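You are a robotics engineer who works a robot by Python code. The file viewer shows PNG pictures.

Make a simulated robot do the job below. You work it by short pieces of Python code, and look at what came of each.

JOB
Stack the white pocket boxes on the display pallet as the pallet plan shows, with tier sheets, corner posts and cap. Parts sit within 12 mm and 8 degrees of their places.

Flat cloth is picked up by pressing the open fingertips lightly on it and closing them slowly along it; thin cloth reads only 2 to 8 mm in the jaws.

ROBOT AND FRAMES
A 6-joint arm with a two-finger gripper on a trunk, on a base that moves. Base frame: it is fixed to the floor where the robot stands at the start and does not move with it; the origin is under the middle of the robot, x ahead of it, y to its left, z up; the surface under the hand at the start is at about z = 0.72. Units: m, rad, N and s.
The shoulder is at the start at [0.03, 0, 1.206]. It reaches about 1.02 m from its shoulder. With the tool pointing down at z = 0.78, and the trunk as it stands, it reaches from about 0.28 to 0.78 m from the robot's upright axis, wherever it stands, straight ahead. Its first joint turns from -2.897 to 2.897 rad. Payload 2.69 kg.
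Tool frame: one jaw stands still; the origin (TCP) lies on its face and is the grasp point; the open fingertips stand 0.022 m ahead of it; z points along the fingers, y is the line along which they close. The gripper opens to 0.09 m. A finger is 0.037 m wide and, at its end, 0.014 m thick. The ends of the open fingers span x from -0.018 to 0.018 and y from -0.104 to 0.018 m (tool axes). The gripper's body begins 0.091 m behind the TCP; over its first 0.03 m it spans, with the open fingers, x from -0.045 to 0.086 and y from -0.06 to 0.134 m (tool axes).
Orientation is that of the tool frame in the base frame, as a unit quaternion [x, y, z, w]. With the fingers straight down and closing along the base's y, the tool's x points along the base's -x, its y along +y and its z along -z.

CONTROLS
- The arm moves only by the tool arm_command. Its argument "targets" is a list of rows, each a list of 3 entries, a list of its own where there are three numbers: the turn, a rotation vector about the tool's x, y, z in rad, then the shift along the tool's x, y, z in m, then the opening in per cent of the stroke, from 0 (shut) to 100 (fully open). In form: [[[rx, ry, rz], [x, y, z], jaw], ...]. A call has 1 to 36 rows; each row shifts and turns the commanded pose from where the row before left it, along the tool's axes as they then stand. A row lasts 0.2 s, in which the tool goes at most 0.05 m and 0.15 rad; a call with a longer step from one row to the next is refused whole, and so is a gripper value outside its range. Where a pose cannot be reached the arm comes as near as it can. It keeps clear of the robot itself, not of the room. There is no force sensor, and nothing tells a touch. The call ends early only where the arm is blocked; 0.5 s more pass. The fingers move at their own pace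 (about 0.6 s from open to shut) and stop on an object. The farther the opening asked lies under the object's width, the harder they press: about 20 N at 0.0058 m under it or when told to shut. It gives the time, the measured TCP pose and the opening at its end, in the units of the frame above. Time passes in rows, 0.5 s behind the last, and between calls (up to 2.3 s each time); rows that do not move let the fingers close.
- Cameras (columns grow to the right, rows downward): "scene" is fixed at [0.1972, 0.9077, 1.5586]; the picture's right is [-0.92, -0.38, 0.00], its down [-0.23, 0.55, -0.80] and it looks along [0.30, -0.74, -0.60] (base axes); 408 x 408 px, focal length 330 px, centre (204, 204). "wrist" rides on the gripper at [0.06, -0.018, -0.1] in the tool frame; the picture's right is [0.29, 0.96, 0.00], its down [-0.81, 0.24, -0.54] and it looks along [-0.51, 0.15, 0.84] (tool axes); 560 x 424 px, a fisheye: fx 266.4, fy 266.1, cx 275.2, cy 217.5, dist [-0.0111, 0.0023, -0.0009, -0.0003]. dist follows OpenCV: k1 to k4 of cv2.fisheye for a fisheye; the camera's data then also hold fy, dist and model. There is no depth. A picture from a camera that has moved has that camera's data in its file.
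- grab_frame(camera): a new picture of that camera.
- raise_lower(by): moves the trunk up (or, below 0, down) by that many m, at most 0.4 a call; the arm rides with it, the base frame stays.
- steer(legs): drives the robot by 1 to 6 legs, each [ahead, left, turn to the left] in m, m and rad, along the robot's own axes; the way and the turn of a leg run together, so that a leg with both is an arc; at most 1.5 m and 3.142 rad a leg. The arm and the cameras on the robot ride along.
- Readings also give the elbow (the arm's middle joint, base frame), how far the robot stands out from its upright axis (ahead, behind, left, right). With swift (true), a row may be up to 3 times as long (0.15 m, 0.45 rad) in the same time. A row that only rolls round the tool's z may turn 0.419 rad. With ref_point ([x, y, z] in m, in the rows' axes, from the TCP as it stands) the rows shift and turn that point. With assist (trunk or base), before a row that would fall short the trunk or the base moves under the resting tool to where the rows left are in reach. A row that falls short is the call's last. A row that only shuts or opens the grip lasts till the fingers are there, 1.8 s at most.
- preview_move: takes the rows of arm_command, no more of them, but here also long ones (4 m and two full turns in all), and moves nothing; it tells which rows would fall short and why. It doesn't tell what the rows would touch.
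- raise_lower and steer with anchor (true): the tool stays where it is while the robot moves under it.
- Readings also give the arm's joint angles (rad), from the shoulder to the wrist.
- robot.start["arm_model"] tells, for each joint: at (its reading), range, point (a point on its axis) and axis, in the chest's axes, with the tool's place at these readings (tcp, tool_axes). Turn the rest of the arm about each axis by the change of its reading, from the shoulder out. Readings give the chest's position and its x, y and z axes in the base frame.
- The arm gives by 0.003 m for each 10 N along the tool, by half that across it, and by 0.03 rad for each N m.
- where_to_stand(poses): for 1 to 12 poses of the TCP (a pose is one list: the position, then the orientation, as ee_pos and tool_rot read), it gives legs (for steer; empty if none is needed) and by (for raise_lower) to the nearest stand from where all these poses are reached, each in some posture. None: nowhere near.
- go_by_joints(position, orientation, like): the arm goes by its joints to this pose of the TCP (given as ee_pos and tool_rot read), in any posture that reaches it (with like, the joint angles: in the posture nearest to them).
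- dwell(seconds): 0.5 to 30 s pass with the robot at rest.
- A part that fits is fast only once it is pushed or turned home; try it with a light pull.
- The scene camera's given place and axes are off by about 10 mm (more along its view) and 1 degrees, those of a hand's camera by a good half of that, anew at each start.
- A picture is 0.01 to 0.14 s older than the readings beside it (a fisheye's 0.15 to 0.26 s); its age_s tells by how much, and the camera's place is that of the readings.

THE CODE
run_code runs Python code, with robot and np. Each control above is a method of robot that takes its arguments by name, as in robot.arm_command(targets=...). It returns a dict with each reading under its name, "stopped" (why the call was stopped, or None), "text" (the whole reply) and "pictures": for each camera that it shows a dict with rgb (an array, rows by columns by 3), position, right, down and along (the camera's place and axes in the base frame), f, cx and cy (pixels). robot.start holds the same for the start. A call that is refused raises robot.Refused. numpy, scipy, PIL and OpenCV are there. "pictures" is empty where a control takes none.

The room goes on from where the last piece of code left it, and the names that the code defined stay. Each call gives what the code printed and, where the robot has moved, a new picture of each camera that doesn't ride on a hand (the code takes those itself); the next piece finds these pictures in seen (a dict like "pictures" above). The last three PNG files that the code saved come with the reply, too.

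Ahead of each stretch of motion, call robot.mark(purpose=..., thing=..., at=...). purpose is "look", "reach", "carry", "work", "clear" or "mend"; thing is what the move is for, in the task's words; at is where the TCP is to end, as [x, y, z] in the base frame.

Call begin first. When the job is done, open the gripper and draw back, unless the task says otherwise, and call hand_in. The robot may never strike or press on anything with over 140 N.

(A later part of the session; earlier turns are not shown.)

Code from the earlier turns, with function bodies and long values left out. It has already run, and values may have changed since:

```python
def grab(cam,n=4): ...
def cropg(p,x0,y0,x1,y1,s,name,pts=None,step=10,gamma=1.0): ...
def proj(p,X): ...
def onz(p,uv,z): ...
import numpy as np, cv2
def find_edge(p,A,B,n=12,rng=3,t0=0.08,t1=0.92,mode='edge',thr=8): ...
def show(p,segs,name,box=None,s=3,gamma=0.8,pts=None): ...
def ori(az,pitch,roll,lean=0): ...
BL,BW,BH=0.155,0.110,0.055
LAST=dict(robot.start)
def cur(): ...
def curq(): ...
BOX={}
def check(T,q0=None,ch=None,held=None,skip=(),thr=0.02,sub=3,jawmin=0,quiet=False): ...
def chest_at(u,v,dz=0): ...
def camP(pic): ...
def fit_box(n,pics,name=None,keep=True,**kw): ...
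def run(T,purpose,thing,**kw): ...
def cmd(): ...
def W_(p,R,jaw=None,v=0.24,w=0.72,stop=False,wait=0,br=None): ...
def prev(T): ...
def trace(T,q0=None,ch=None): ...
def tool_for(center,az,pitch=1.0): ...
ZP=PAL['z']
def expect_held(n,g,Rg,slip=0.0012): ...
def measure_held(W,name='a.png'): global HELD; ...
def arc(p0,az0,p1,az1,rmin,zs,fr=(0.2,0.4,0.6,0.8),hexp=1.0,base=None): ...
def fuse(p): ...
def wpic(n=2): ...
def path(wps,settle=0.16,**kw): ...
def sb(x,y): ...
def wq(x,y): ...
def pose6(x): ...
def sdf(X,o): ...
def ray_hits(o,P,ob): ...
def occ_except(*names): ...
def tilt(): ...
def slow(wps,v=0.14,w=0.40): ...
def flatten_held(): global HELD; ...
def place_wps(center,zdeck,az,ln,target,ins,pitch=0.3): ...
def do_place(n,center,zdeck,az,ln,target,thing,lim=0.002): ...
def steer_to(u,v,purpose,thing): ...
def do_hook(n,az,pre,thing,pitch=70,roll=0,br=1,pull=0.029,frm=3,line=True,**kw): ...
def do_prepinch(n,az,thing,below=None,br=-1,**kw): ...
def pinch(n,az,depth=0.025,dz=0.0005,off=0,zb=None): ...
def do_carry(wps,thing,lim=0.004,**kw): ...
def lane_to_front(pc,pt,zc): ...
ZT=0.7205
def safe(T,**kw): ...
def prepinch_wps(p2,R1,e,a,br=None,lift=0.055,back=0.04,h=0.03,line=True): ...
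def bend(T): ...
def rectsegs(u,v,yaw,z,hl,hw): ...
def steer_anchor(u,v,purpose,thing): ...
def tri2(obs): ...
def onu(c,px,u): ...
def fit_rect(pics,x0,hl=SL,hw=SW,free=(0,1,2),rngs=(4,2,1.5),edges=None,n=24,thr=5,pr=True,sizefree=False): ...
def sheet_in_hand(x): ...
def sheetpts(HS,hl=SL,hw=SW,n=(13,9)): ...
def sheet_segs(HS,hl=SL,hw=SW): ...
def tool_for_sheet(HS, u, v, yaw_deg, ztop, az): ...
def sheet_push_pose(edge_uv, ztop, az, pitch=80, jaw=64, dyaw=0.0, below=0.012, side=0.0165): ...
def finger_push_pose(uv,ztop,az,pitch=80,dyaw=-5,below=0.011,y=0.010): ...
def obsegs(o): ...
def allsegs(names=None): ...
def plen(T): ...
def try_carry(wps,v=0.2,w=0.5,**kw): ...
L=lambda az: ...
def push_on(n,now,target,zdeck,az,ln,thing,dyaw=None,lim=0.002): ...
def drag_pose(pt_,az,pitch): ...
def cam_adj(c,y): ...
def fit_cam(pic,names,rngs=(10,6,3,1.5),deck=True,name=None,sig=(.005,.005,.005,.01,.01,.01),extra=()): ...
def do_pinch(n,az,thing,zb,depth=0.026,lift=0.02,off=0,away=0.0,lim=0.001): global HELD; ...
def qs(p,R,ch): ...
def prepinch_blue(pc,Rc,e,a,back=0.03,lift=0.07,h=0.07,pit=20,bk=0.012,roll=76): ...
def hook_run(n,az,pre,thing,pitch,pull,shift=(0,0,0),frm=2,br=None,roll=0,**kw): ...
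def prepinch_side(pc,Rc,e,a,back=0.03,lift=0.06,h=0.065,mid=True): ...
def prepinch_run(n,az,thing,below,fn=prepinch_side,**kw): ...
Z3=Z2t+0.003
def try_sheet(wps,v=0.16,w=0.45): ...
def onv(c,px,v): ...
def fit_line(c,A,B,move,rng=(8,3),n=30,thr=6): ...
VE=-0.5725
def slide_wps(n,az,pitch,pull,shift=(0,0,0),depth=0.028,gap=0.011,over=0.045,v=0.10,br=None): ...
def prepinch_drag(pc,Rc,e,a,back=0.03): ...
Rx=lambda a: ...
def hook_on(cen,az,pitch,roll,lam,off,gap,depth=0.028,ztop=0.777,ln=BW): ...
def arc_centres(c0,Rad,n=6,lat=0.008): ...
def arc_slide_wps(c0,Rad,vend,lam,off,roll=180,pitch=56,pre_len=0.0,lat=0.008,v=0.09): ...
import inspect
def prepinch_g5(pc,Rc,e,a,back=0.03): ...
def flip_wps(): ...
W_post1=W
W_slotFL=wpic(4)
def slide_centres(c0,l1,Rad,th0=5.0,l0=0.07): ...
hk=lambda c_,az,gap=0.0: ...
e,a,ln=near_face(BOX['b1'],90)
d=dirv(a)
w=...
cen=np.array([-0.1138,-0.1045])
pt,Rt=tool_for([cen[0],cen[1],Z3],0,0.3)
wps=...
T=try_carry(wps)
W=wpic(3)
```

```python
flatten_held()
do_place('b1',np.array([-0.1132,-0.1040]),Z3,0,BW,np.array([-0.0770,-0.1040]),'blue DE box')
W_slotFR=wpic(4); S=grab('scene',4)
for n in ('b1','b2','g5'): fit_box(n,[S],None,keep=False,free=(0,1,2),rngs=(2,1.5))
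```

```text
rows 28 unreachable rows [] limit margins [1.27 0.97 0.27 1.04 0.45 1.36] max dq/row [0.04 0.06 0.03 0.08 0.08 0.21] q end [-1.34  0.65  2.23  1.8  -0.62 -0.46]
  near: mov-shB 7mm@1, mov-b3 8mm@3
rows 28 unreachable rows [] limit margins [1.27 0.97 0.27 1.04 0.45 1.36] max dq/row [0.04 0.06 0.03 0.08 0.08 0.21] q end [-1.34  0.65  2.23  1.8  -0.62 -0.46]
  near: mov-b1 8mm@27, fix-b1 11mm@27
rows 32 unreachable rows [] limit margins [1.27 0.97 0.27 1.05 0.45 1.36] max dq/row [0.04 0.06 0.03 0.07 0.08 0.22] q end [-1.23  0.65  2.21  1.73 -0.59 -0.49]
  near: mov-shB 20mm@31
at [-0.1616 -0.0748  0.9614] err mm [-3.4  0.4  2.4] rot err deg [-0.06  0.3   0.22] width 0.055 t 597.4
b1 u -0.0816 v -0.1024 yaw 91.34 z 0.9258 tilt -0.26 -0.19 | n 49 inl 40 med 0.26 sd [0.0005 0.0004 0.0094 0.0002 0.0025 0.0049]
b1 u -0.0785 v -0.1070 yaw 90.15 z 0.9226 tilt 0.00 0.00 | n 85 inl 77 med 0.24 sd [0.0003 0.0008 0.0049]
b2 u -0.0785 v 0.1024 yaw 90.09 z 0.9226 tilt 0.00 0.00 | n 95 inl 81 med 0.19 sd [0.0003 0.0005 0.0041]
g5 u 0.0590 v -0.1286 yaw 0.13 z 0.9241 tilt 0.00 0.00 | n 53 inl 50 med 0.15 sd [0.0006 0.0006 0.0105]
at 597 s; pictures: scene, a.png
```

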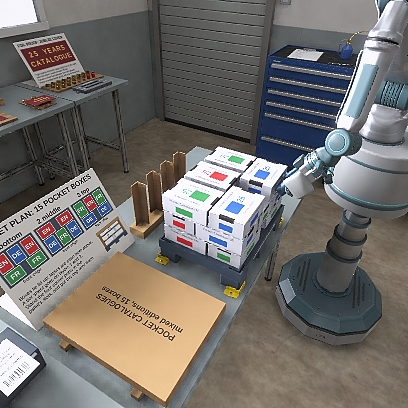

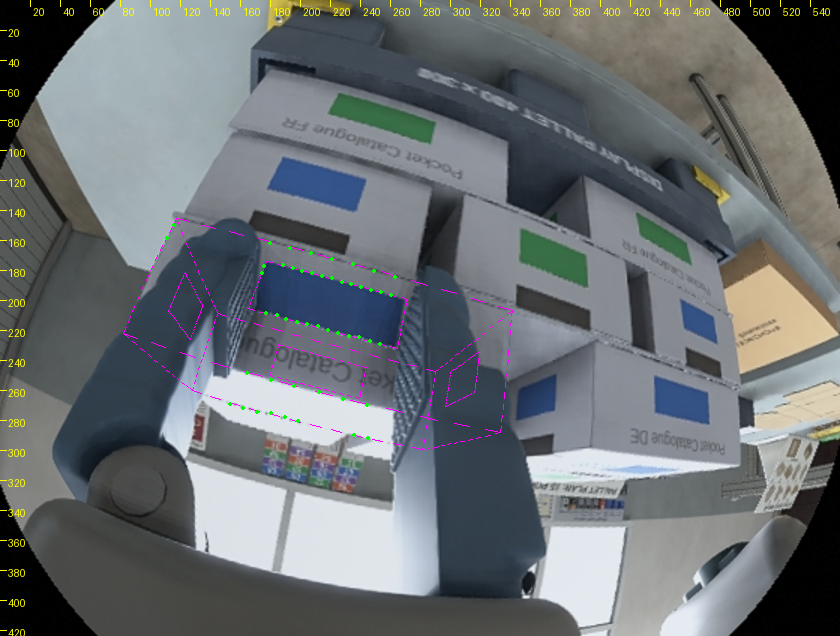

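```python
BOX['b1'][:3]=[-0.080,-0.105,np.pi/2]
cropg(W_slotFL,305,50,375,130,14,'a.png',gamma=0.6)
cropg(W_post1,270,100,410,310,6,'b.png',gamma=0.7)
cropg(S,120,140,200,245,12,'s.png')
```

```text
at 597 s; pictures: a.png, b.png, s.png
```

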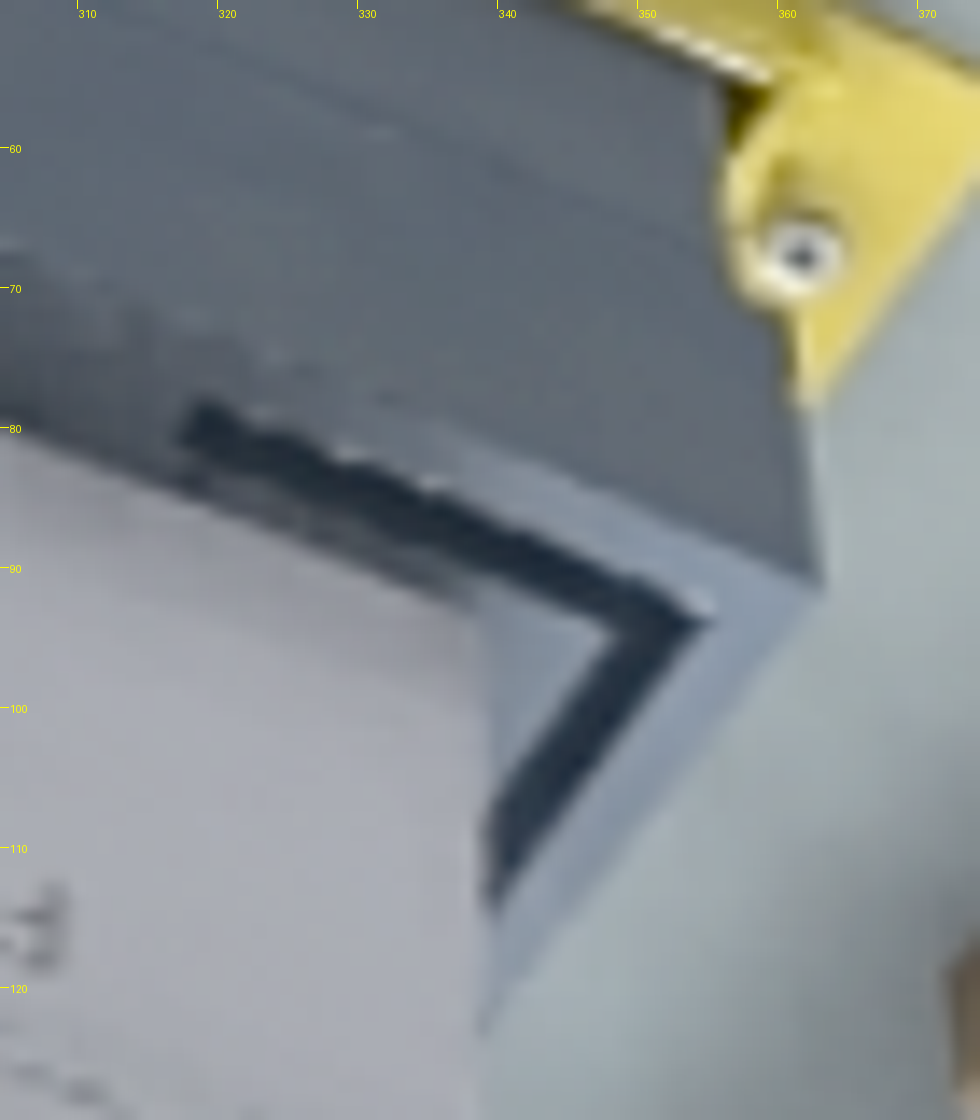

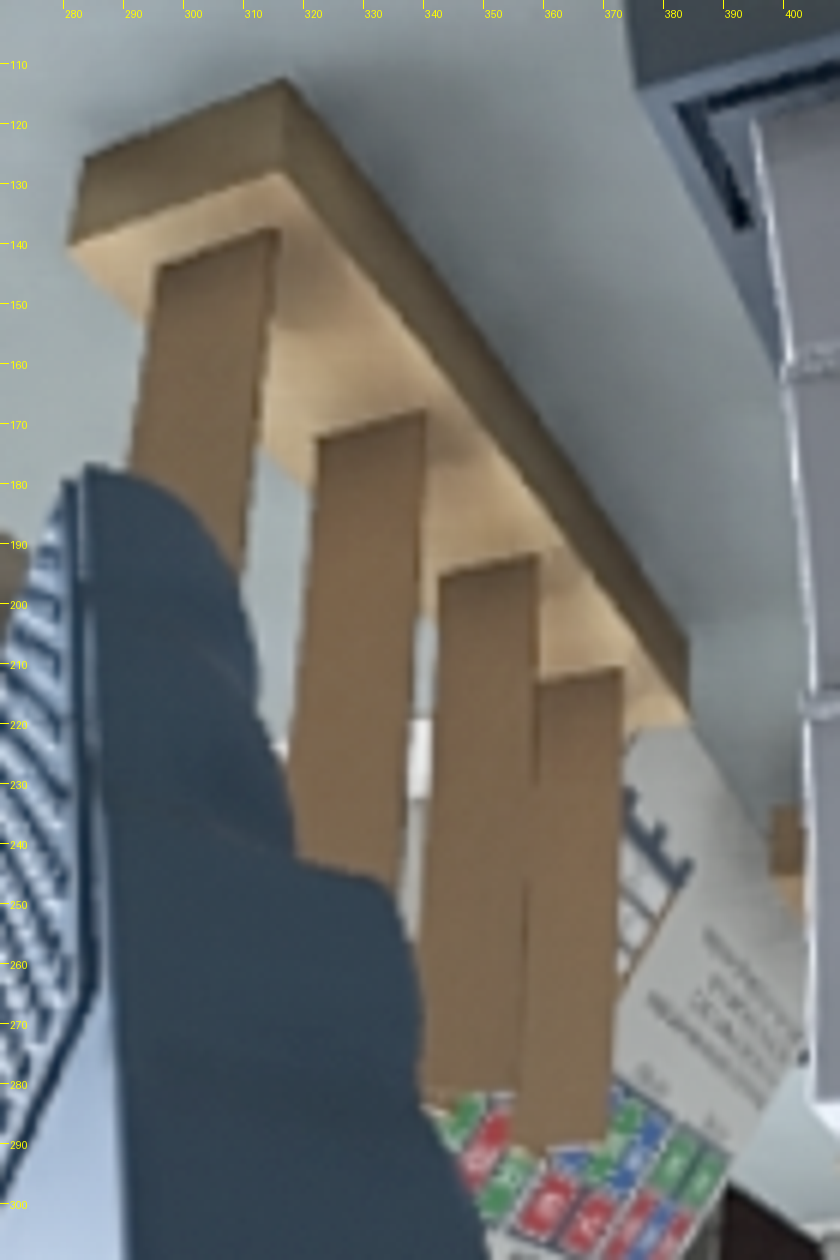

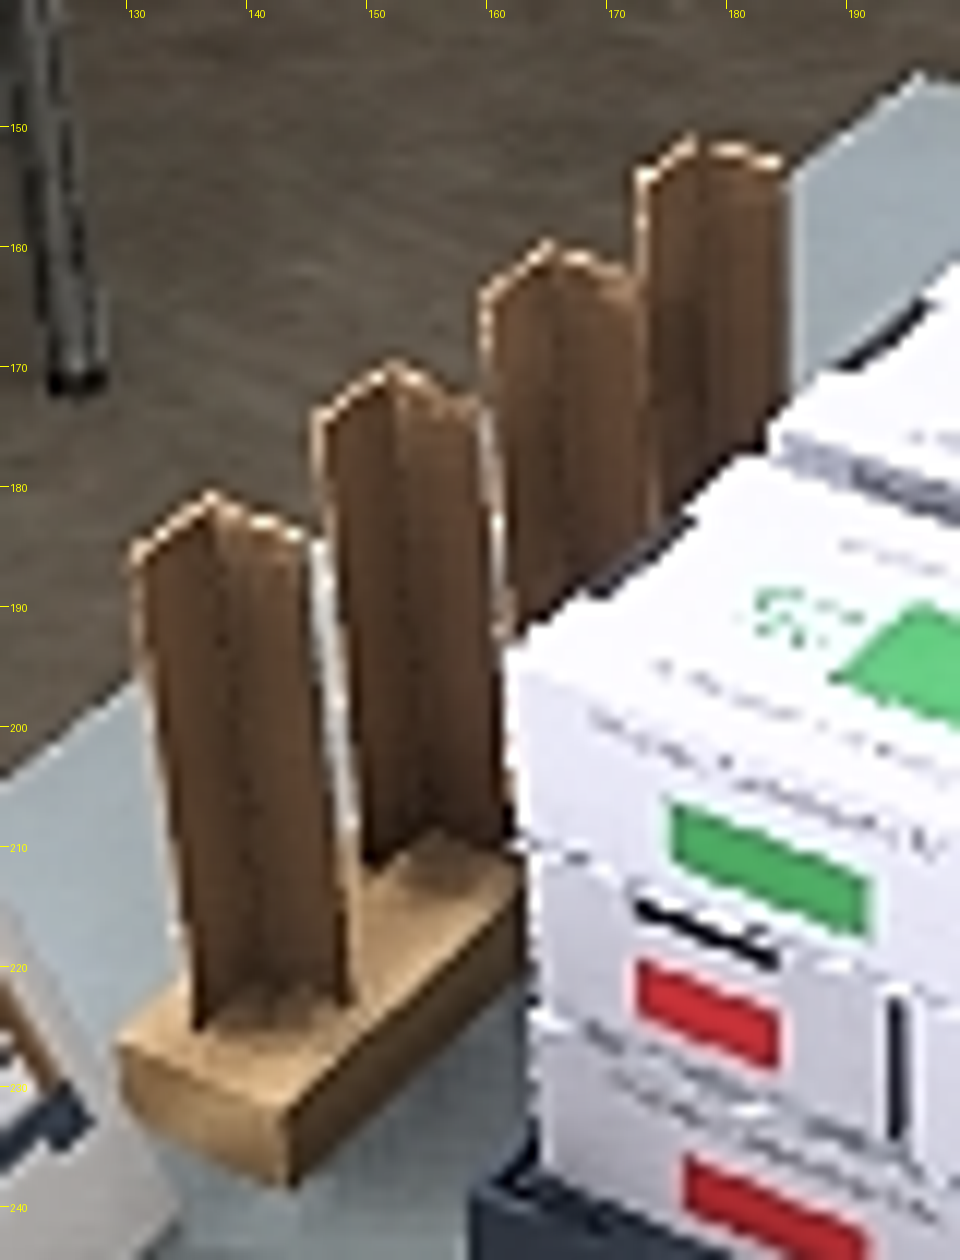

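```python
np.set_printoptions(precision=4,suppress=True)
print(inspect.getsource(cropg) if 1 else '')
c=camP(W_slotFL)
for nm,px in dict(outer=(355.4,93.9),inner=(348.4,94.5),pal=(363.2,91.8),endo=(319.0,77.7),endi=(316.8,81.3),o2=(340,114.6),i2=(339,108),box=(338.4,92.8)).items():
    print(nm,onz(c,np.array(px)-0.5,ZP),onz(c,px,ZP))
c=camP(W_post1)
print('BR slot')
for nm,px in dict(outer=(382.3,116.8),inner=(387.5,118.2),pal=(375.3,114.4),endo=(392.2,138),endi=(395.3,136.6),box=(394.8,119.6)).items():
    print(nm,onz(c,np.array(px)-0.5,ZP))
print('rack')
for nm,px in dict(t1=(316.5,128),t2=(280.8,140.3)).items(): print(nm,onz(c,np.array(px)-0.5,0.7555))
for nm,px in dict(b1=(317,112.3),b2=(283.5,125.8)).items(): print(nm,onz(c,np.array(px)-0.5,ZT))
for px in [(295.7,144.2),(315.8,137.5),(322.3,172.5),(340.5,167.5),(342.7,195.5),(359.2,191.5),(358.7,213.5),(373.2,210.5)]: print(px,onz(c,np.array(px)-0.5,0.7555))
```

```text
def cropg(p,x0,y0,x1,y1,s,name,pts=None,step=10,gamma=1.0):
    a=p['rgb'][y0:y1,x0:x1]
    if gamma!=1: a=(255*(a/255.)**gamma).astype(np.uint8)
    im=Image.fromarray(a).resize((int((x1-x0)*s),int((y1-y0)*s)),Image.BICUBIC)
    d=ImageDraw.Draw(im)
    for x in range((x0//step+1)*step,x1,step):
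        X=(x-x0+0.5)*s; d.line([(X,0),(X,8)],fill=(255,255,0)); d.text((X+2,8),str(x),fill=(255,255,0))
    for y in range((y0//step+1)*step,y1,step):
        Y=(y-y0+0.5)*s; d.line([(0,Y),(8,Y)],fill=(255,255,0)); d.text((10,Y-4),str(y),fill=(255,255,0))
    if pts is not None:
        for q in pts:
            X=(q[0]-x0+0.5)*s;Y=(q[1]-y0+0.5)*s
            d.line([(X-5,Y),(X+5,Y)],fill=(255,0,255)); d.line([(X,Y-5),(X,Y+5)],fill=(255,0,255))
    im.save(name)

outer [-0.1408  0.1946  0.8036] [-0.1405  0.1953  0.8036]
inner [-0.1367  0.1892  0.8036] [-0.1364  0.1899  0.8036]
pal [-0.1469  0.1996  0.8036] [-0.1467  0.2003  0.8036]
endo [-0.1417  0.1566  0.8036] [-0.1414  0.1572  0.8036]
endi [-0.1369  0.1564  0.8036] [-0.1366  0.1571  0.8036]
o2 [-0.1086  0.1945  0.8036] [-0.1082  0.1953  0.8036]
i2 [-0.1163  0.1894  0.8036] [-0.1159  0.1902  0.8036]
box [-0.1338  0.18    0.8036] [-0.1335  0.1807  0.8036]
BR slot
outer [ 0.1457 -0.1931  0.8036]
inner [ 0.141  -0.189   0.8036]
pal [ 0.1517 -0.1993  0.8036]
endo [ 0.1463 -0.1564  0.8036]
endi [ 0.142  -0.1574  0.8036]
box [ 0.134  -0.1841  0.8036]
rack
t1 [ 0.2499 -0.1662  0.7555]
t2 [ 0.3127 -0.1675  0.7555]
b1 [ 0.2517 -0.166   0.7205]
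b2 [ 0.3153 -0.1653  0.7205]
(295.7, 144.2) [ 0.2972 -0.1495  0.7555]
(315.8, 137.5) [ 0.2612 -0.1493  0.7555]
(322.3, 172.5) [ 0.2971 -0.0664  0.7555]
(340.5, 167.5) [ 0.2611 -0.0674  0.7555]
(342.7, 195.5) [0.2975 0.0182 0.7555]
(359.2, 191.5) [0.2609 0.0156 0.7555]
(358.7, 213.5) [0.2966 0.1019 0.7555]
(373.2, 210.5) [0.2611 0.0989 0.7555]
at 597 s; pictures: none, as the robot has not moved
```

```python
def postgrip(corner,az,ztop,depth=0.022,off=0.0245,th=0.003):
    R=ori(az,90,0); return np.array([corner[0],corner[1],ztop])-R[:,0]*off+R[:,1]*th+R[:,2]*(depth-0.022),R
RACK=[(0.297,0.100),(0.297,0.017),(0.297,-0.067),(0.297,-0.1495)]
SLOT=dict(BR=((0.143,-0.194),90),BL=((0.143,0.194),180),FL=((-0.143,0.194),-90),FR=((-0.143,-0.194),0))
for bv in (-0.12,-0.05,0.0,0.05):
    ch=chest_at(-0.41,bv); print('base v',bv)
    for c_ in RACK: print('  rack',c_,qs(*postgrip(c_,90,0.93),ch)[:2],qs(*postgrip(c_,90,0.99),ch)[:1])
    for k,(c_,az) in SLOT.items(): print('  ',k,qs(*postgrip(c_,az,1.005),ch))
```

```text
base v -0.12
  rack (0.297, 0.1) [[-0.22, 1.13, 1.04, 0.0, 0.98, -1.23]] [[-0.22, 1.04, 1.04, 0.0, 1.06, -1.23]]
  rack (0.297, 0.017) [[-0.1, 1.07, 1.17, 0.0, 0.9, -1.35]] [[-0.1, 0.98, 1.18, 0.0, 0.99, -1.35]]
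  rack (0.297, -0.067) [[0.02, 1.03, 1.25, 0.0, 0.86, -1.47]] [[0.02, 0.94, 1.25, 0.0, 0.95, -1.47]]
  rack (0.297, -0.1495) [[0.14, 1.03, 1.26, 0.0, 0.86, -1.59]] [[0.14, 0.94, 1.27, 0.0, 0.94, -1.59]]
   BR [[0.23, 0.61, 1.88, 0.0, 0.65, -1.68]]
   BL [[-0.42, 0.72, 1.66, 0.0, 0.77, -2.6]]
   FL [[-0.74, 0.37, 2.35, 0.01, 0.41, 2.43]]
   FR []
base v -0.05
  rack (0.297, 0.1) [[-0.12, 1.07, 1.16, 0.0, 0.91, -1.33]] [[-0.12, 0.99, 1.16, 0.0, 1.0, -1.33]]
  rack (0.297, 0.017) [[-0.0, 1.04, 1.24, 0.0, 0.87, -1.45]] [[-0.0, 0.95, 1.24, 0.0, 0.96, -1.45]]
  rack (0.297, -0.067) [[0.12, 1.03, 1.26, 0.0, 0.85, -1.57]] [[0.12, 0.93, 1.27, 0.0, 0.94, -1.57]]
  rack (0.297, -0.1495) [[0.24, 1.04, 1.24, 0.0, 0.87, -1.69]] [[0.24, 0.95, 1.24, 0.0, 0.95, -1.69]]
   BR [[0.36, 0.63, 1.83, 0.0, 0.68, -1.81]]
   BL [[-0.32, 0.66, 1.78, 0.0, 0.7, -2.71]]
   FL [[-0.6, 0.3, 2.5, 0.01, 0.34, 2.29]]
   FR [[0.64, 0.28, 2.55, -0.0, 0.32, -0.51]]
base v 0.0
  rack (0.297, 0.1) [[-0.05, 1.05, 1.21, 0.0, 0.88, -1.4]] [[-0.05, 0.96, 1.22, 0.0, 0.97, -1.4]]
  rack (0.297, 0.017) [[0.07, 1.03, 1.26, 0.0, 0.86, -1.52]] [[0.07, 0.94, 1.26, 0.0, 0.94, -1.52]]
  rack (0.297, -0.067) [[0.2, 1.03, 1.25, 0.0, 0.86, -1.64]] [[0.2, 0.94, 1.26, 0.0, 0.95, -1.64]]
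  rack (0.297, -0.1495) [[0.32, 1.06, 1.2, 0.0, 0.89, -1.76]] [[0.32, 0.97, 1.2, 0.0, 0.98, -1.76]]
   BR [[0.45, 0.66, 1.79, 0.0, 0.7, -1.9]]
   BL [[-0.23, 0.63, 1.85, 0.0, 0.67, -2.79]]
   FL []
   FR [[0.77, 0.31, 2.48, -0.0, 0.35, -0.64]]
base v 0.05
  rack (0.297, 0.1) [[0.02, 1.03, 1.25, 0.0, 0.86, -1.47]] [[0.02, 0.94, 1.25, 0.0, 0.95, -1.47]]
  rack (0.297, 0.017) [[0.15, 1.03, 1.26, 0.0, 0.86, -1.59]] [[0.15, 0.94, 1.27, 0.0, 0.94, -1.59]]
  rack (0.297, -0.067) [[0.27, 1.04, 1.23, 0.0, 0.88, -1.72]] [[0.27, 0.95, 1.23, 0.0, 0.96, -1.72]]
  rack (0.297, -0.1495) [[0.39, 1.08, 1.14, 0.0, 0.92, -1.83]] [[0.39, 1.0, 1.14, 0.0, 1.01, -1.83]]
   BR [[0.53, 0.69, 1.72, -0.0, 0.73, -1.98]]
   BL [[-0.14, 0.6, 1.9, 0.0, 0.64, -2.88]]
   FL []
   FR [[0.88, 0.36, 2.38, -0.0, 0.4, -0.75]]
at 597 s; pictures: none, as the robot has not moved
```

```python
ch=chest_at(-0.47,-0.04)
for c_ in RACK: print('  rack',c_,qs(*postgrip(c_,90,0.93),ch)[:2],qs(*postgrip(c_,90,1.0),ch)[:1])
for k,(c_,az) in SLOT.items(): print('  ',k,qs(*postgrip(c_,az,1.005),ch))
pc,Rc=cmd()
w1=W_(np.array([0.10,-0.11,1.05]),ori(50,78,0),25,br=1); w1['line']=True
wps=[W_(pc+[-0.018,0,0.008],Rc,v=0.12),W_(pc+[-0.018,0,0.075],ori(10,52,0)),W_(np.array([-0.08,-0.085,1.055]),ori(35,52,0)),w1]
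T=path(wps); check(T,frm=2); trace(T)
for bv in (-0.4,-0.25,-0.04): print(qs(w1['p'],w1['R'],chest_at(-0.41-0.06*(bv+0.5)/0.46,bv)))
```

```text
rack (0.297, 0.1) [[-0.09, 1.26, 0.77, 0.0, 1.12, -1.36]] [[-0.09, 1.16, 0.77, 0.0, 1.21, -1.36]]
  rack (0.297, 0.017) [[0.02, 1.2, 0.88, 0.0, 1.06, -1.47]] [[0.02, 1.11, 0.88, 0.0, 1.16, -1.47]]
  rack (0.297, -0.067) [[0.14, 1.19, 0.9, 0.0, 1.05, -1.58]] [[0.14, 1.1, 0.91, 0.0, 1.14, -1.58]]
  rack (0.297, -0.1495) [[0.25, 1.21, 0.86, 0.0, 1.07, -1.7]] [[0.25, 1.12, 0.86, 0.0, 1.16, -1.7]]
   BR [[0.35, 0.75, 1.61, 0.0, 0.79, -1.8]]
   BL [[-0.26, 0.76, 1.59, 0.0, 0.8, -2.76]]
   FL [[-0.47, 0.36, 2.38, 0.01, 0.4, 2.16]]
   FR [[0.58, 0.36, 2.39, -0.0, 0.4, -0.45]]
(u, v, purpose, thing)
rows 13 unreachable rows [] limit margins [1.59 1.41 0.21 1.09 1.39 2.34] max dq/row [0.14 0.09 0.16 0.28 0.21 0.13] q end [-0.52  0.62  1.71  0.09  0.61 -0.29]
  near: mov-b1 11mm@2, fix-b1 17mm@2
0 [-0.16  -0.076  0.96 ] az 3 pitch 55 [-1.24  0.65  2.2   1.74 -0.59 -0.51] 61
1 [-0.166 -0.076  0.963] az 3 pitch 55 [-1.25  0.64  2.22  1.74 -0.6  -0.5 ] 61
2 [-0.175 -0.076  0.983] az 4 pitch 54 [-1.27  0.59  2.24  1.77 -0.61 -0.54] 61
3 [-0.174 -0.077  1.018] az 9 pitch 53 [-1.27  0.49  2.28  1.75 -0.62 -0.62] 61
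4 [-0.155 -0.079  1.039] az 16 pitch 52 [-1.21  0.43  2.32  1.61 -0.57 -0.66] 61
5 [-0.124 -0.081  1.046] az 24 pitch 52 [-1.1   0.4   2.35  1.37 -0.47 -0.65] 61
6 [-0.092 -0.084  1.052] az 32 pitch 52 [-0.97  0.38  2.36  1.09 -0.36 -0.6 ] 60
7 [-0.055 -0.089  1.054] az 40 pitch 55 [-0.83  0.38  2.3   0.85 -0.2  -0.54] 56
8 [-0.014 -0.094  1.053] az 48 pitch 60 [-0.69  0.41  2.19  0.71  0.02 -0.54] 49
9 [ 0.028 -0.1    1.052] az 58 pitch 64 [-0.58  0.47  2.05  0.62  0.23 -0.58] 42
10 [ 0.064 -0.105  1.051] az 63 pitch 70 [-0.52  0.54  1.89  0.38  0.42 -0.46] 34
11 [ 0.09  -0.109  1.05 ] az 57 pitch 76 [-0.52  0.6   1.76  0.17  0.55 -0.34] 28
12 [ 0.1  -0.11  1.05] az 50 pitch 78 [-0.52  0.62  1.71  0.09  0.6  -0.29] 25
13 [ 0.1  -0.11  1.05] az 50 pitch 78 [-0.52  0.62  1.71  0.09  0.61 -0.29] 25
[[-0.36, 0.54, 1.86, 0.15, 0.55, -0.51]]
[[-0.07, 0.49, 1.97, 0.26, 0.54, -0.89]]
[[0.34, 0.54, 1.87, 0.31, 0.66, -1.33], [0.34, 0.54, 1.87, -2.83, -0.66, 1.81]]
at 597 s; pictures: none, as the robot has not moved
```

```python
g,Rg=postgrip(RACK[3],90,0.93); hover=g+[0,0,0.052]+Rg[:,1]*0.005
w1=W_(np.array([0.12,-0.11,1.05]),ori(68,78,0),30,br=1); w1['line']=True
wps=wps[:3]+[w1,W_(hover+[-0.035,0,0.03],ori(88,89,0),22),W_(hover,Rg,22,v=0.08)]
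T=path(wps); safe(T,frm=2); print(prev(T)); run(T,'reach','corner post')
Wp0=wpic(4)
r=steer_anchor(-0.47,-0.04,'reach','corner post'); print(cur(),curq())
Wp1=wpic(4); show(Wp1,[],'a.png')
```

```text
rows 20 unreachable rows [] limit margins [1.59 0.81 0.21 1.1  0.75 1.93] max dq/row [0.14 0.13 0.23 0.27 0.21 0.25] q end [-0.37  1.25  0.64  0.    1.26 -1.07]
  near: mov-b1 11mm@2, fix-b1 17mm@2
every row is in reach
at [ 0.2923 -0.1217  0.9785] err mm [ 3.3  3.3 -3.5] rot err deg [-0.17  0.15  0.05] width 0.0194 t 602.2
time: 611.9
ee_pos: [0.7283, -0.1212, 0.979]
tool_rot: [-0.663, 0.749, 0.001, -0.001]
width: 0.0194
joint angles: [0.253, 1.098, 0.0, 0.944, 0.0, 1.098, -1.691]
elbow: [0.3834, -0.0386, 1.356]
trunk travel left (down, up): [-0.275, 0.265]
robot x, y, heading: [-0.0132, 0.0546, 0.01]
stands out: [0.804, 0.27, 0.27, 0.273]
chest position: [-0.0093, 0.0556, 1.2043]
chest axes: [[0.9999, 0.0103, -0.0042], [-0.0103, 0.9999, 0.001], [0.0042, -0.001, 1.0]]
stopped None base [-0.4671 -0.0411]
(array([ 0.2903, -0.125 ,  0.979 ]), array([[ 0.0008, -1.    , -0.0028],
       [-1.    , -0.0008, -0.0002],
       [ 0.0002,  0.0028, -1.    ]])) [ 0.253  1.098  0.944  0.     1.098 -1.691]
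at 612 s; pictures: scene, a.png
```

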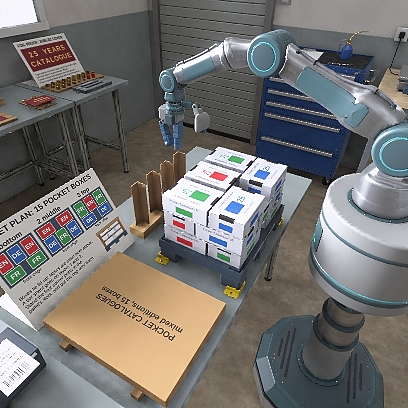

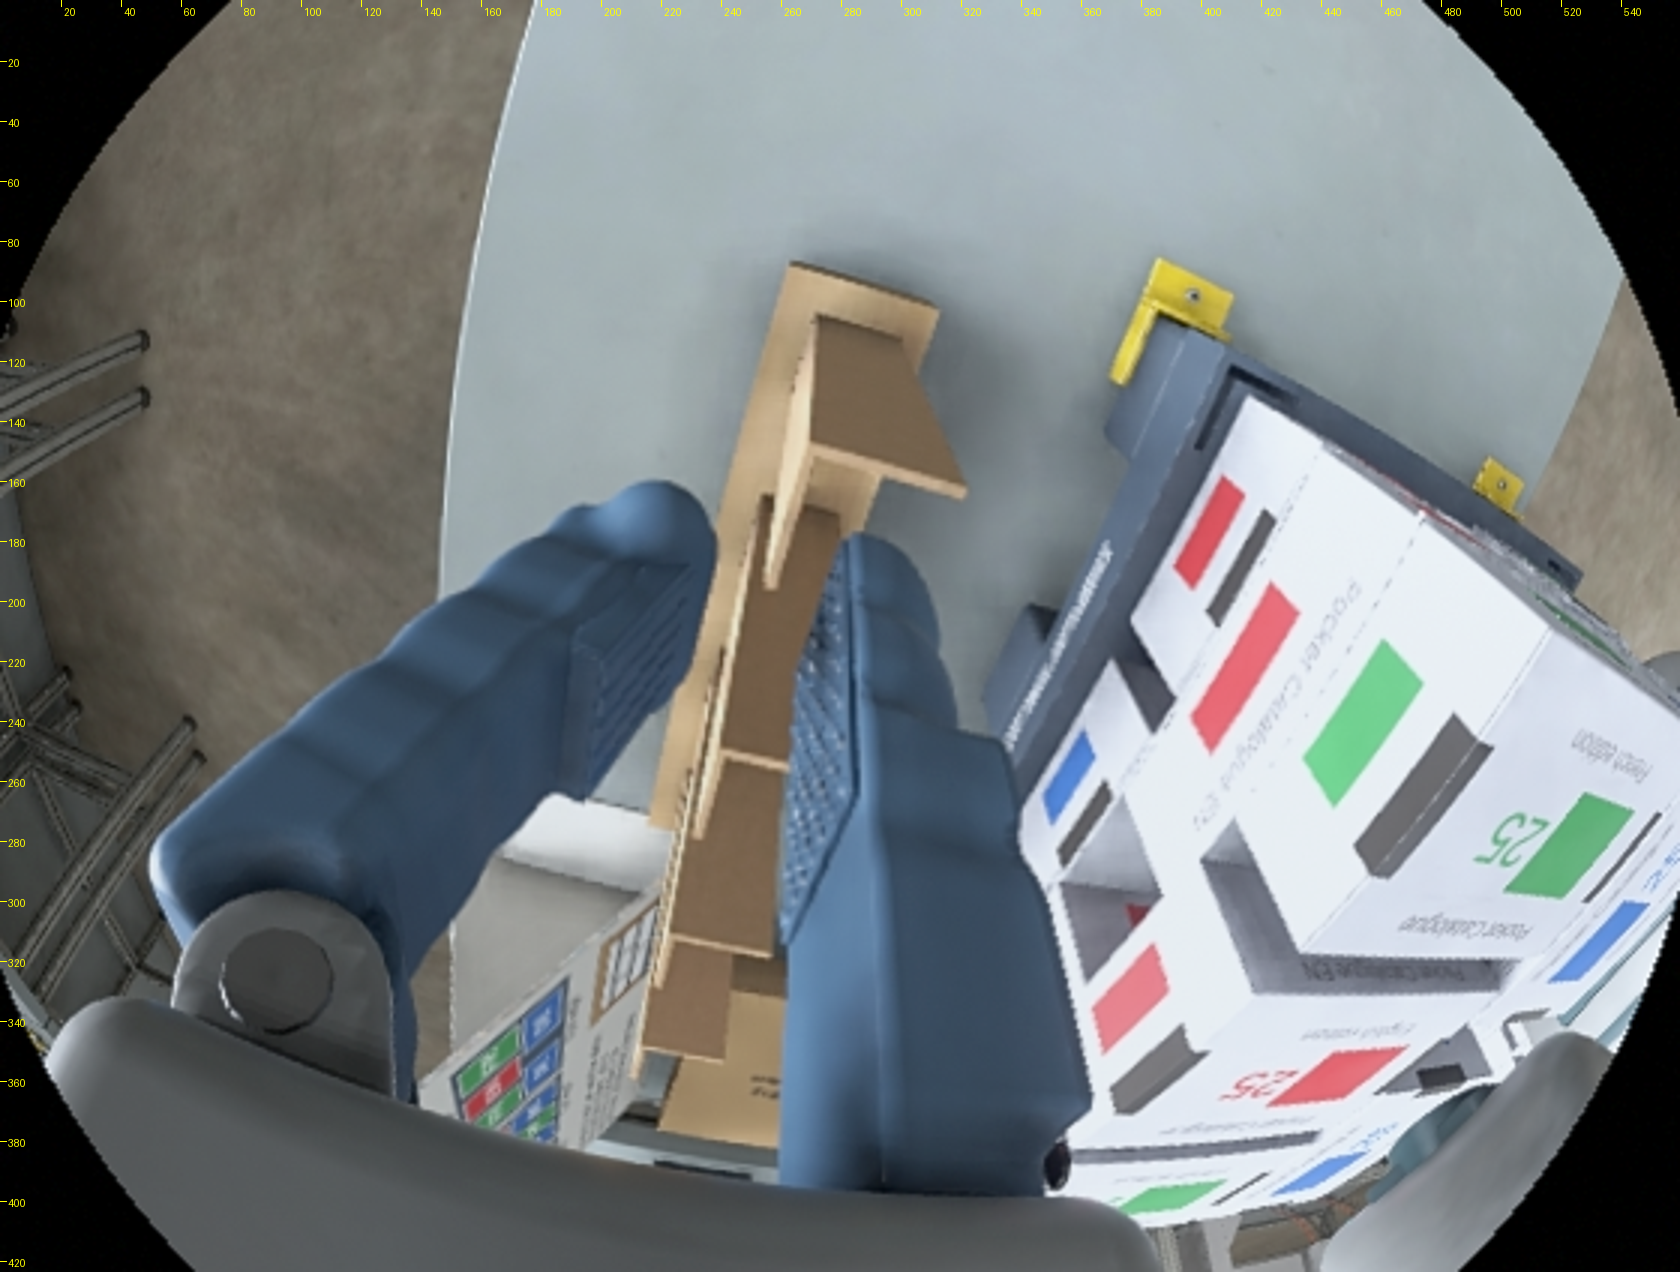

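```python
cropg(Wp1,230,80,340,210,10,'a.png',gamma=1.0)
cropg(Wp1,200,230,280,370,9,'b.png',gamma=1.0)
cropg(Wp1,380,100,450,165,14,'c.png',gamma=0.7)
c=camP(Wp1); print(c['position'],[k for k in c])
f=find_edge(c,np.array([0.297,-0.1495,0.93]),np.array([0.261,-0.1495,0.93]),n=4,rng=5); print(f)
```

```text
[ 0.3098 -0.1977  1.0869] ['position', 'right', 'down', 'along', 'f', 'cx', 'cy', 'fy', 'dist', 'model', 'age_s', 'rgb', 'idx', 'ee', 'width', 'bxy', 'bkey', 'fl', 'mask']
[(np.float64(0.08), array([276.8039, 148.9603])), (np.float64(0.36000000000000004), array([292.4818, 153.2142])), (np.float64(0.64), array([307.72  , 157.8973])), (np.float64(0.92), array([322.4852, 162.7322]))]
at 612 s; pictures: a.png, b.png, c.png
```

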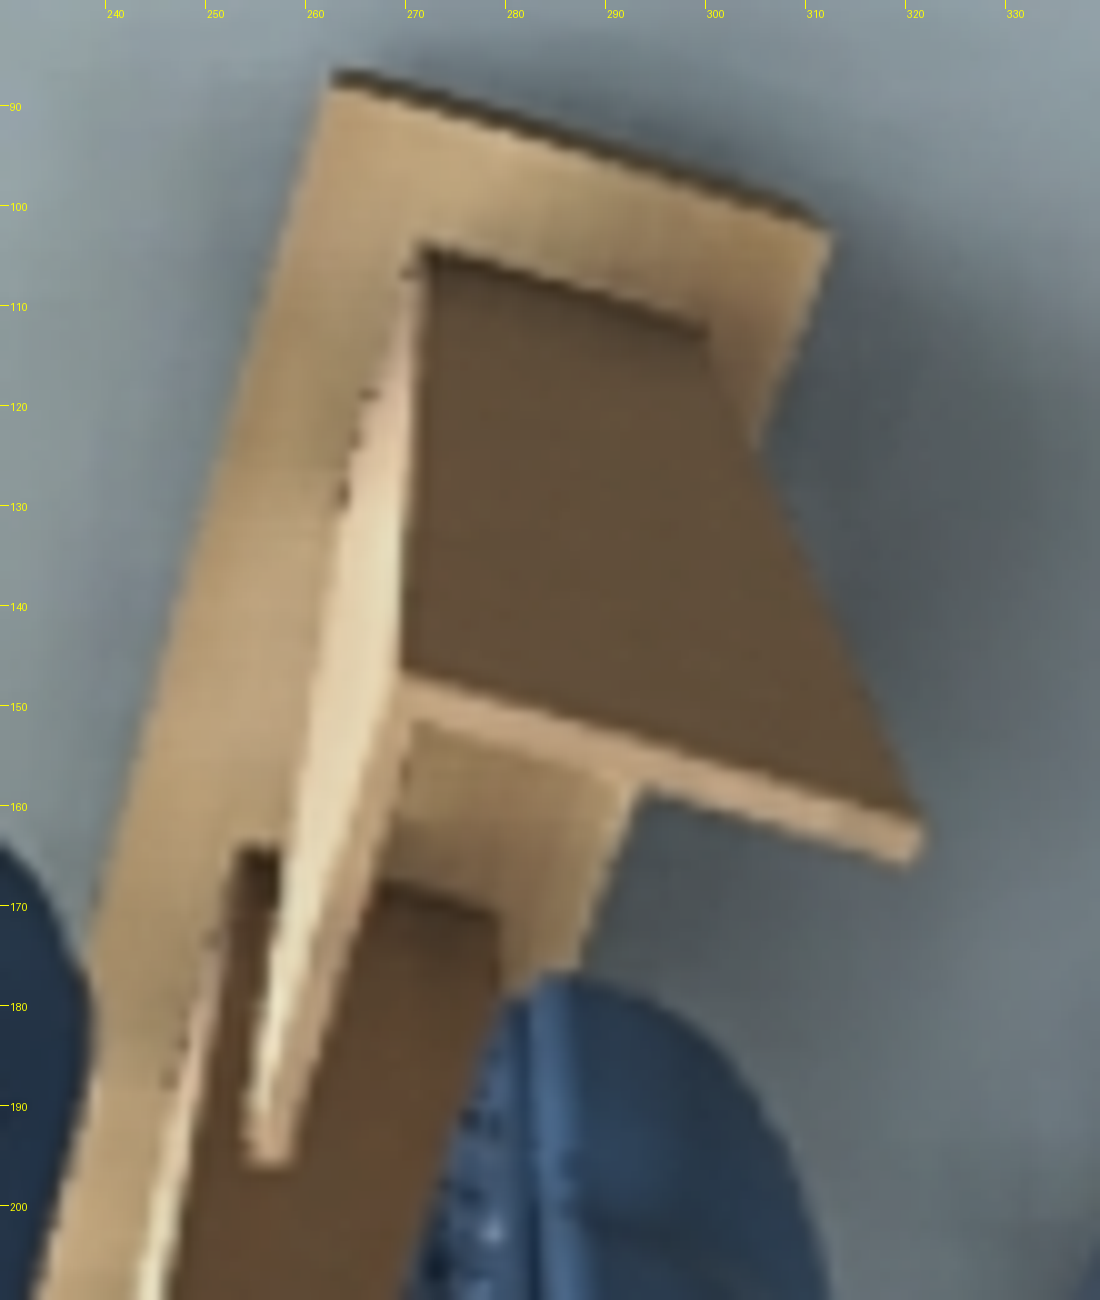

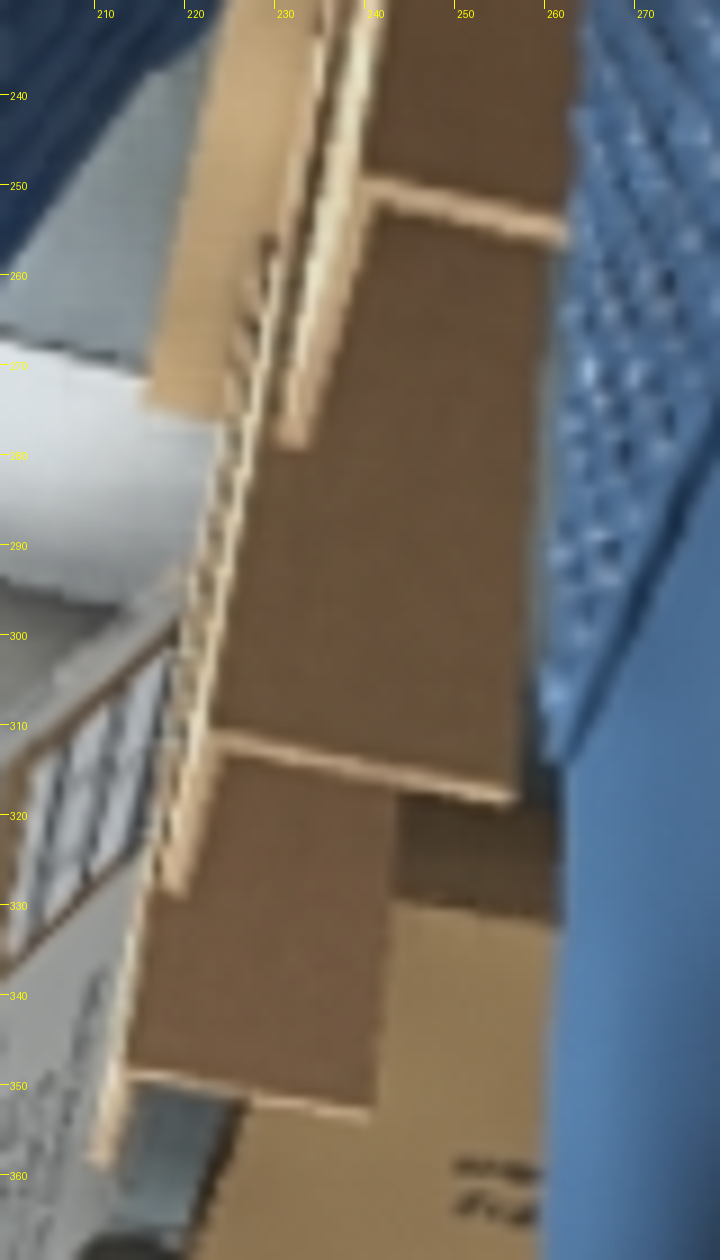

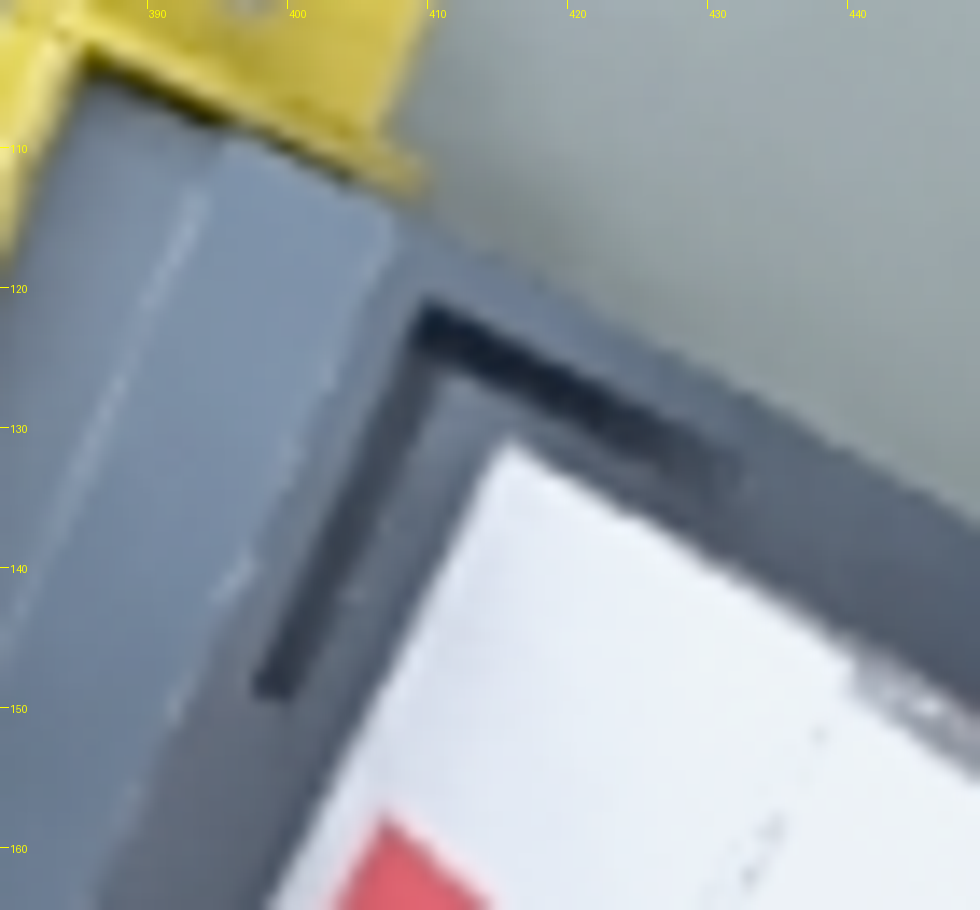

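```python
cs=camP(S); c1=camP(W_post1); c=camP(Wp1)
for nm,a_,b_ in [('p1',(213.3,348),(137.2,180.6)),('p2',(222.8,310.5),(152.3,169.7)),('p3',(238.5,249),(165.2,159.6)),('p4',(269.3,146.3),(177.2,151.0))]:
    print(nm,tri2([(c,np.array(a_)),(cs,np.array(b_))]))
print('p1 wrist-wrist',tri2([(c,np.array((213.3,348))),(c1,np.array((355.3,292)))]),tri2([(c,np.array((240.8,352.8))),(c1,np.array((370,289.3)))]))
print('base',tri2([(c,np.array((271.6,104.0))),(c1,np.array((295.7,144.2)))]),tri2([(c,np.array((300.4,112.3))),(c1,np.array((315.8,137.5)))]))
for z in (0.92,0.925,0.93):
    print(z,[onz(c,np.array(px),z)[:2] for px in [(269.3,146.3),(322,161.5),(254.5,195.7),(270.8,151.5),(238.5,249),(222.8,310.5),(213.3,348)]])
print([onz(c,np.array(px),0.7555)[:2] for px in [(271.6,104.0),(300.4,112.3),(253.3,164.2),(279.3,170.8)]])
print('slot',[onz(c,np.array(px),ZP)[:2] for px in [(409.7,120.8),(411.2,125.8),(397.3,149),(400,149.7),(432.8,132.6),(407.8,114.7),(416,130.5)]])
```

```text
p1 (array([0.2976, 0.1061, 0.9291]), [[0.2, -0.1], [-0.1, -0.0]])
p2 (array([0.2976, 0.0208, 0.9289]), [[0.7, -0.3], [-0.2, -0.1]])
p3 (array([ 0.299 , -0.0631,  0.9293]), [[0.3, -0.1], [-0.1, -0.0]])
p4 (array([ 0.2992, -0.1474,  0.9275]), [[-0.7, 0.2], [0.1, 0.0]])
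p1 wrist-wrist (array([0.2972, 0.1097, 0.9285]), [[0.4, 0.8], [-0.3, -0.4]]) (array([0.2636, 0.1081, 0.9261]), [[-0.5, -1.1], [0.4, 0.6]])
base (array([ 0.2993, -0.147 ,  0.7534]), [[0.3, 0.6], [-0.6, -0.2]]) (array([ 0.2622, -0.1477,  0.7544]), [[0.3, 0.5], [-0.5, -0.2]])
0.92 [array([ 0.2983, -0.1452]), array([ 0.2615, -0.1455]), array([ 0.2981, -0.1068]), array([ 0.2963, -0.142 ]), array([ 0.2986, -0.055 ]), array([0.2976, 0.0339]), array([0.2972, 0.124 ])]
0.925 [array([ 0.2986, -0.1468]), array([ 0.2629, -0.1471]), array([ 0.2985, -0.1095]), array([ 0.2967, -0.1437]), array([ 0.2989, -0.0592]), array([0.2979, 0.0269]), array([0.2976, 0.1144])]
0.93 [array([ 0.299 , -0.1484]), array([ 0.2644, -0.1487]), array([ 0.2988, -0.1123]), array([ 0.2971, -0.1454]), array([ 0.2992, -0.0635]), array([0.2983, 0.02  ]), array([0.2979, 0.1047])]
[array([ 0.3  , -0.148]), array([ 0.2629, -0.1484]), array([ 0.3003, -0.0633]), array([ 0.2643, -0.064 ])]
slot [array([ 0.1468, -0.193 ]), array([ 0.1422, -0.1884]), array([ 0.1464, -0.1552]), array([ 0.1425, -0.1558]), array([ 0.1096, -0.1934]), array([ 0.1524, -0.1986]), array([ 0.1334, -0.1859])]
at 612 s; pictures: none, as the robot has not moved
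```

```python
RACK=[(0.2980,0.107),(0.2982,0.022),(0.2985,-0.0627),(0.2986,-0.1478)]; ZPT=0.928; PW=0.036; PT=0.003
g,Rg=postgrip(RACK[3],90,ZPT,off=0.0255); print(g,cur()[0])
T=path([W_(g+[-0.003,0,0.026],Rg,16,v=0.08),W_(g+[-0.0022,0,0],Rg,v=0.04)])
run(T,'reach','corner post'); robot.dwell(seconds=0.5)
Wp2=wpic(4); cropg(Wp2,210,110,370,300,7,'a.png')
c=camP(Wp2); print(cur())
```

```text
[ 0.2956 -0.1223  0.928 ] [ 0.2906 -0.1253  0.9788]
at [ 0.294  -0.1198  0.9273] err mm [ 0.6  2.5 -0.7] rot err deg [0.15 0.17 0.05] width 0.0149 t 614.4
(array([ 0.294 , -0.1204,  0.9276]), array([[ 0.0002, -1.    , -0.0036],
       [-1.    , -0.0002,  0.0024],
       [-0.0024,  0.0036, -1.    ]]))
at 615 s; pictures: scene, a.png
```

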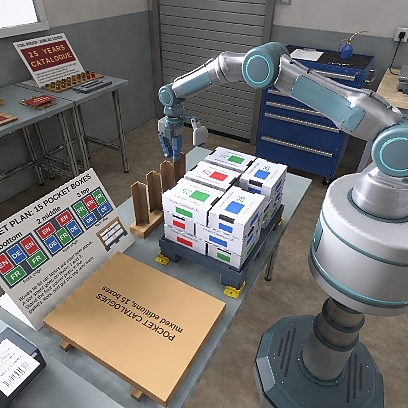

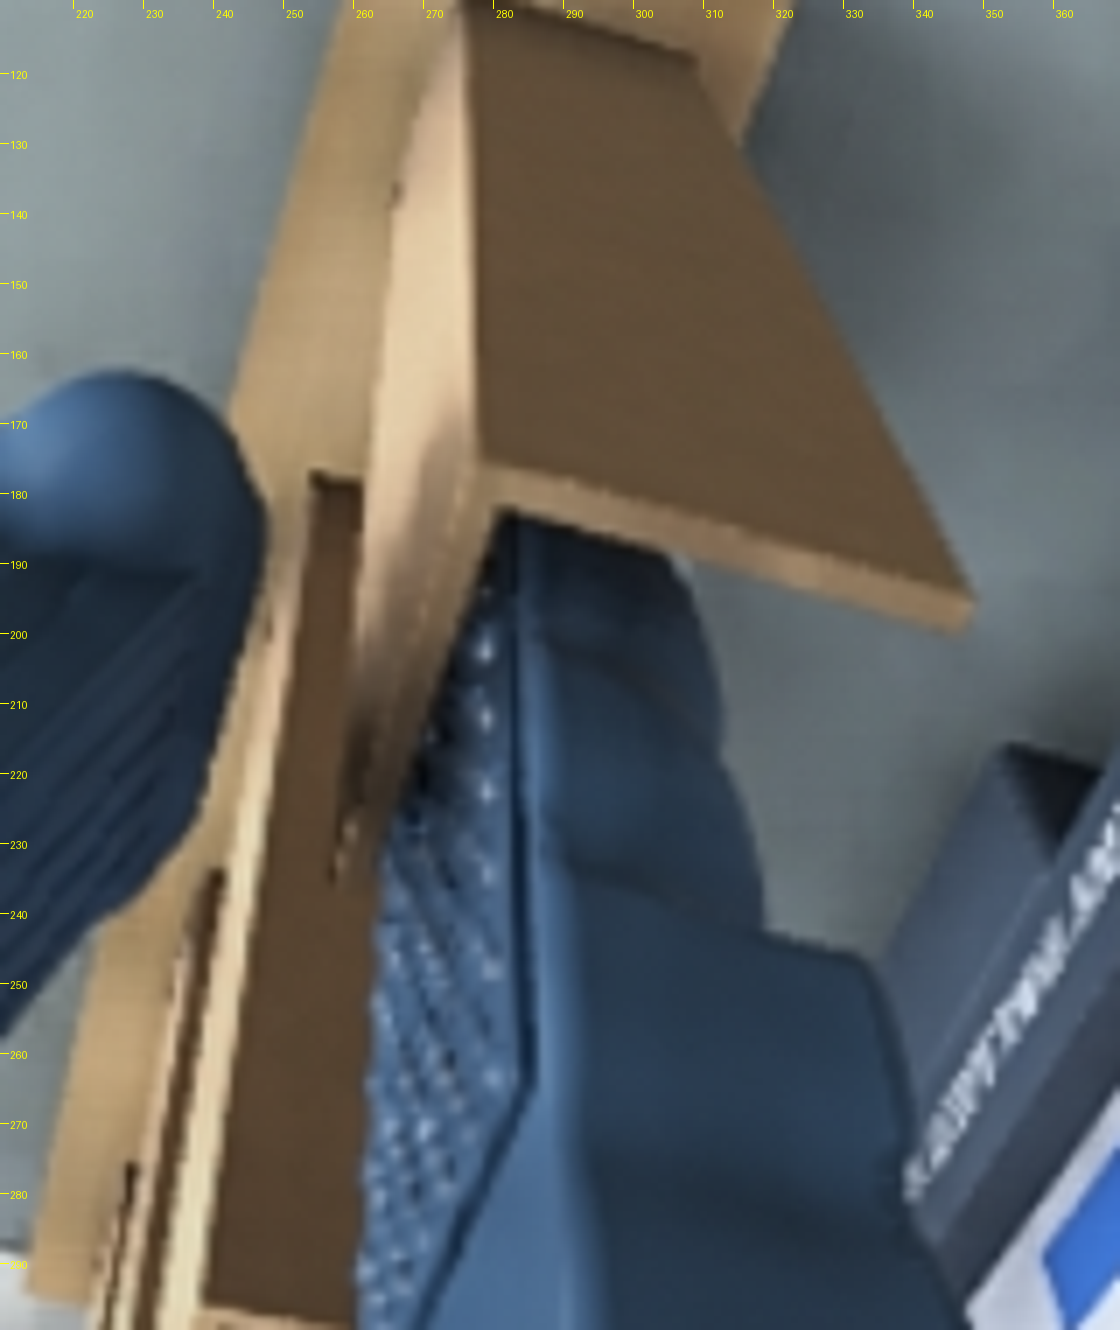

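```python
cA=camP(Wp1); cB=camP(Wp2)
print('corner',tri2([(cA,np.array((269.3,146.3))),(cB,np.array((278.0,175.0)))]))
print('free',tri2([(cA,np.array((322,161.5))),(cB,np.array((349,195.0)))]))
for z in (0.926,0.928,0.93):
    print(z,[onz(cB,np.array(px),z)[:2] for px in [(278.0,175.0),(349,195),(280.3,182),(264.5,229)]])
p,R=cur()
for X in [(0.018,0,-0.03),(0.0185,0,0.022),(-0.0185,0,0.022),(-0.0185,0,-0.03),(0.0185,0,0),(-0.0185,0,0)]: print(X,proj(cB,p+R@np.array(X)))
```

```text
corner (array([ 0.2991, -0.1494,  0.9331]), [[0.1, -0.0], [-0.1, 0.0]])
free (array([ 0.2645, -0.1486,  0.9302]), [[-0.2, 0.1], [0.2, -0.2]])
0.926 [array([ 0.2981, -0.1464]), array([ 0.2626, -0.1467]), array([ 0.2961, -0.1433]), array([ 0.2959, -0.1159])]
0.928 [array([ 0.2984, -0.1472]), array([ 0.2636, -0.1476]), array([ 0.2964, -0.1442]), array([ 0.2962, -0.1173])]
0.93 [array([ 0.2987, -0.1481]), array([ 0.2645, -0.1484]), array([ 0.2967, -0.1451]), array([ 0.2966, -0.1187])]
(0.018, 0, -0.03) [[282.7097 232.6834]]
(0.0185, 0, 0.022) [[281.0466 173.8321]]
(-0.0185, 0, 0.022) [[262.6286 228.2467]]
(-0.0185, 0, -0.03) [[257.9064 294.9186]]
(0.0185, 0, 0) [[281.765  193.0377]]
(-0.0185, 0, 0) [[260.883 252.055]]
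at 615 s; pictures: none, as the robot has not moved
```

```python
g=np.array([0.2961,-0.1212,0.9283])
T=path([W_(g,Rg,v=0.02,stop=True),W_(g,Rg,0,wait=0.5),W_(g+[0,0,0.012],Rg,v=0.03),W_(g+[0,0,0.05],Rg,v=0.05)])
run(T,'reach','corner post'); robot.dwell(seconds=0.5)
Wp3=wpic(4); S=grab('scene',4); cropg(Wp3,220,90,370,260,7,'a.png'); cropg(S,120,100,215,245,9,'s.png'); print(cur(),LAST['width'])
```

```text
at [ 0.295 -0.121  0.978] err mm [-1.1  0.2 -0.3] rot err deg [-0.11  0.4   0.05] width 0.0032 t 618.5
(array([ 0.2953, -0.1215,  0.9787]), array([[ 0.0003, -1.    , -0.0064],
       [-1.    , -0.0003, -0.0022],
       [ 0.0022,  0.0064, -1.    ]])) 0.0032
at 619 s; pictures: scene, a.png, s.png
```

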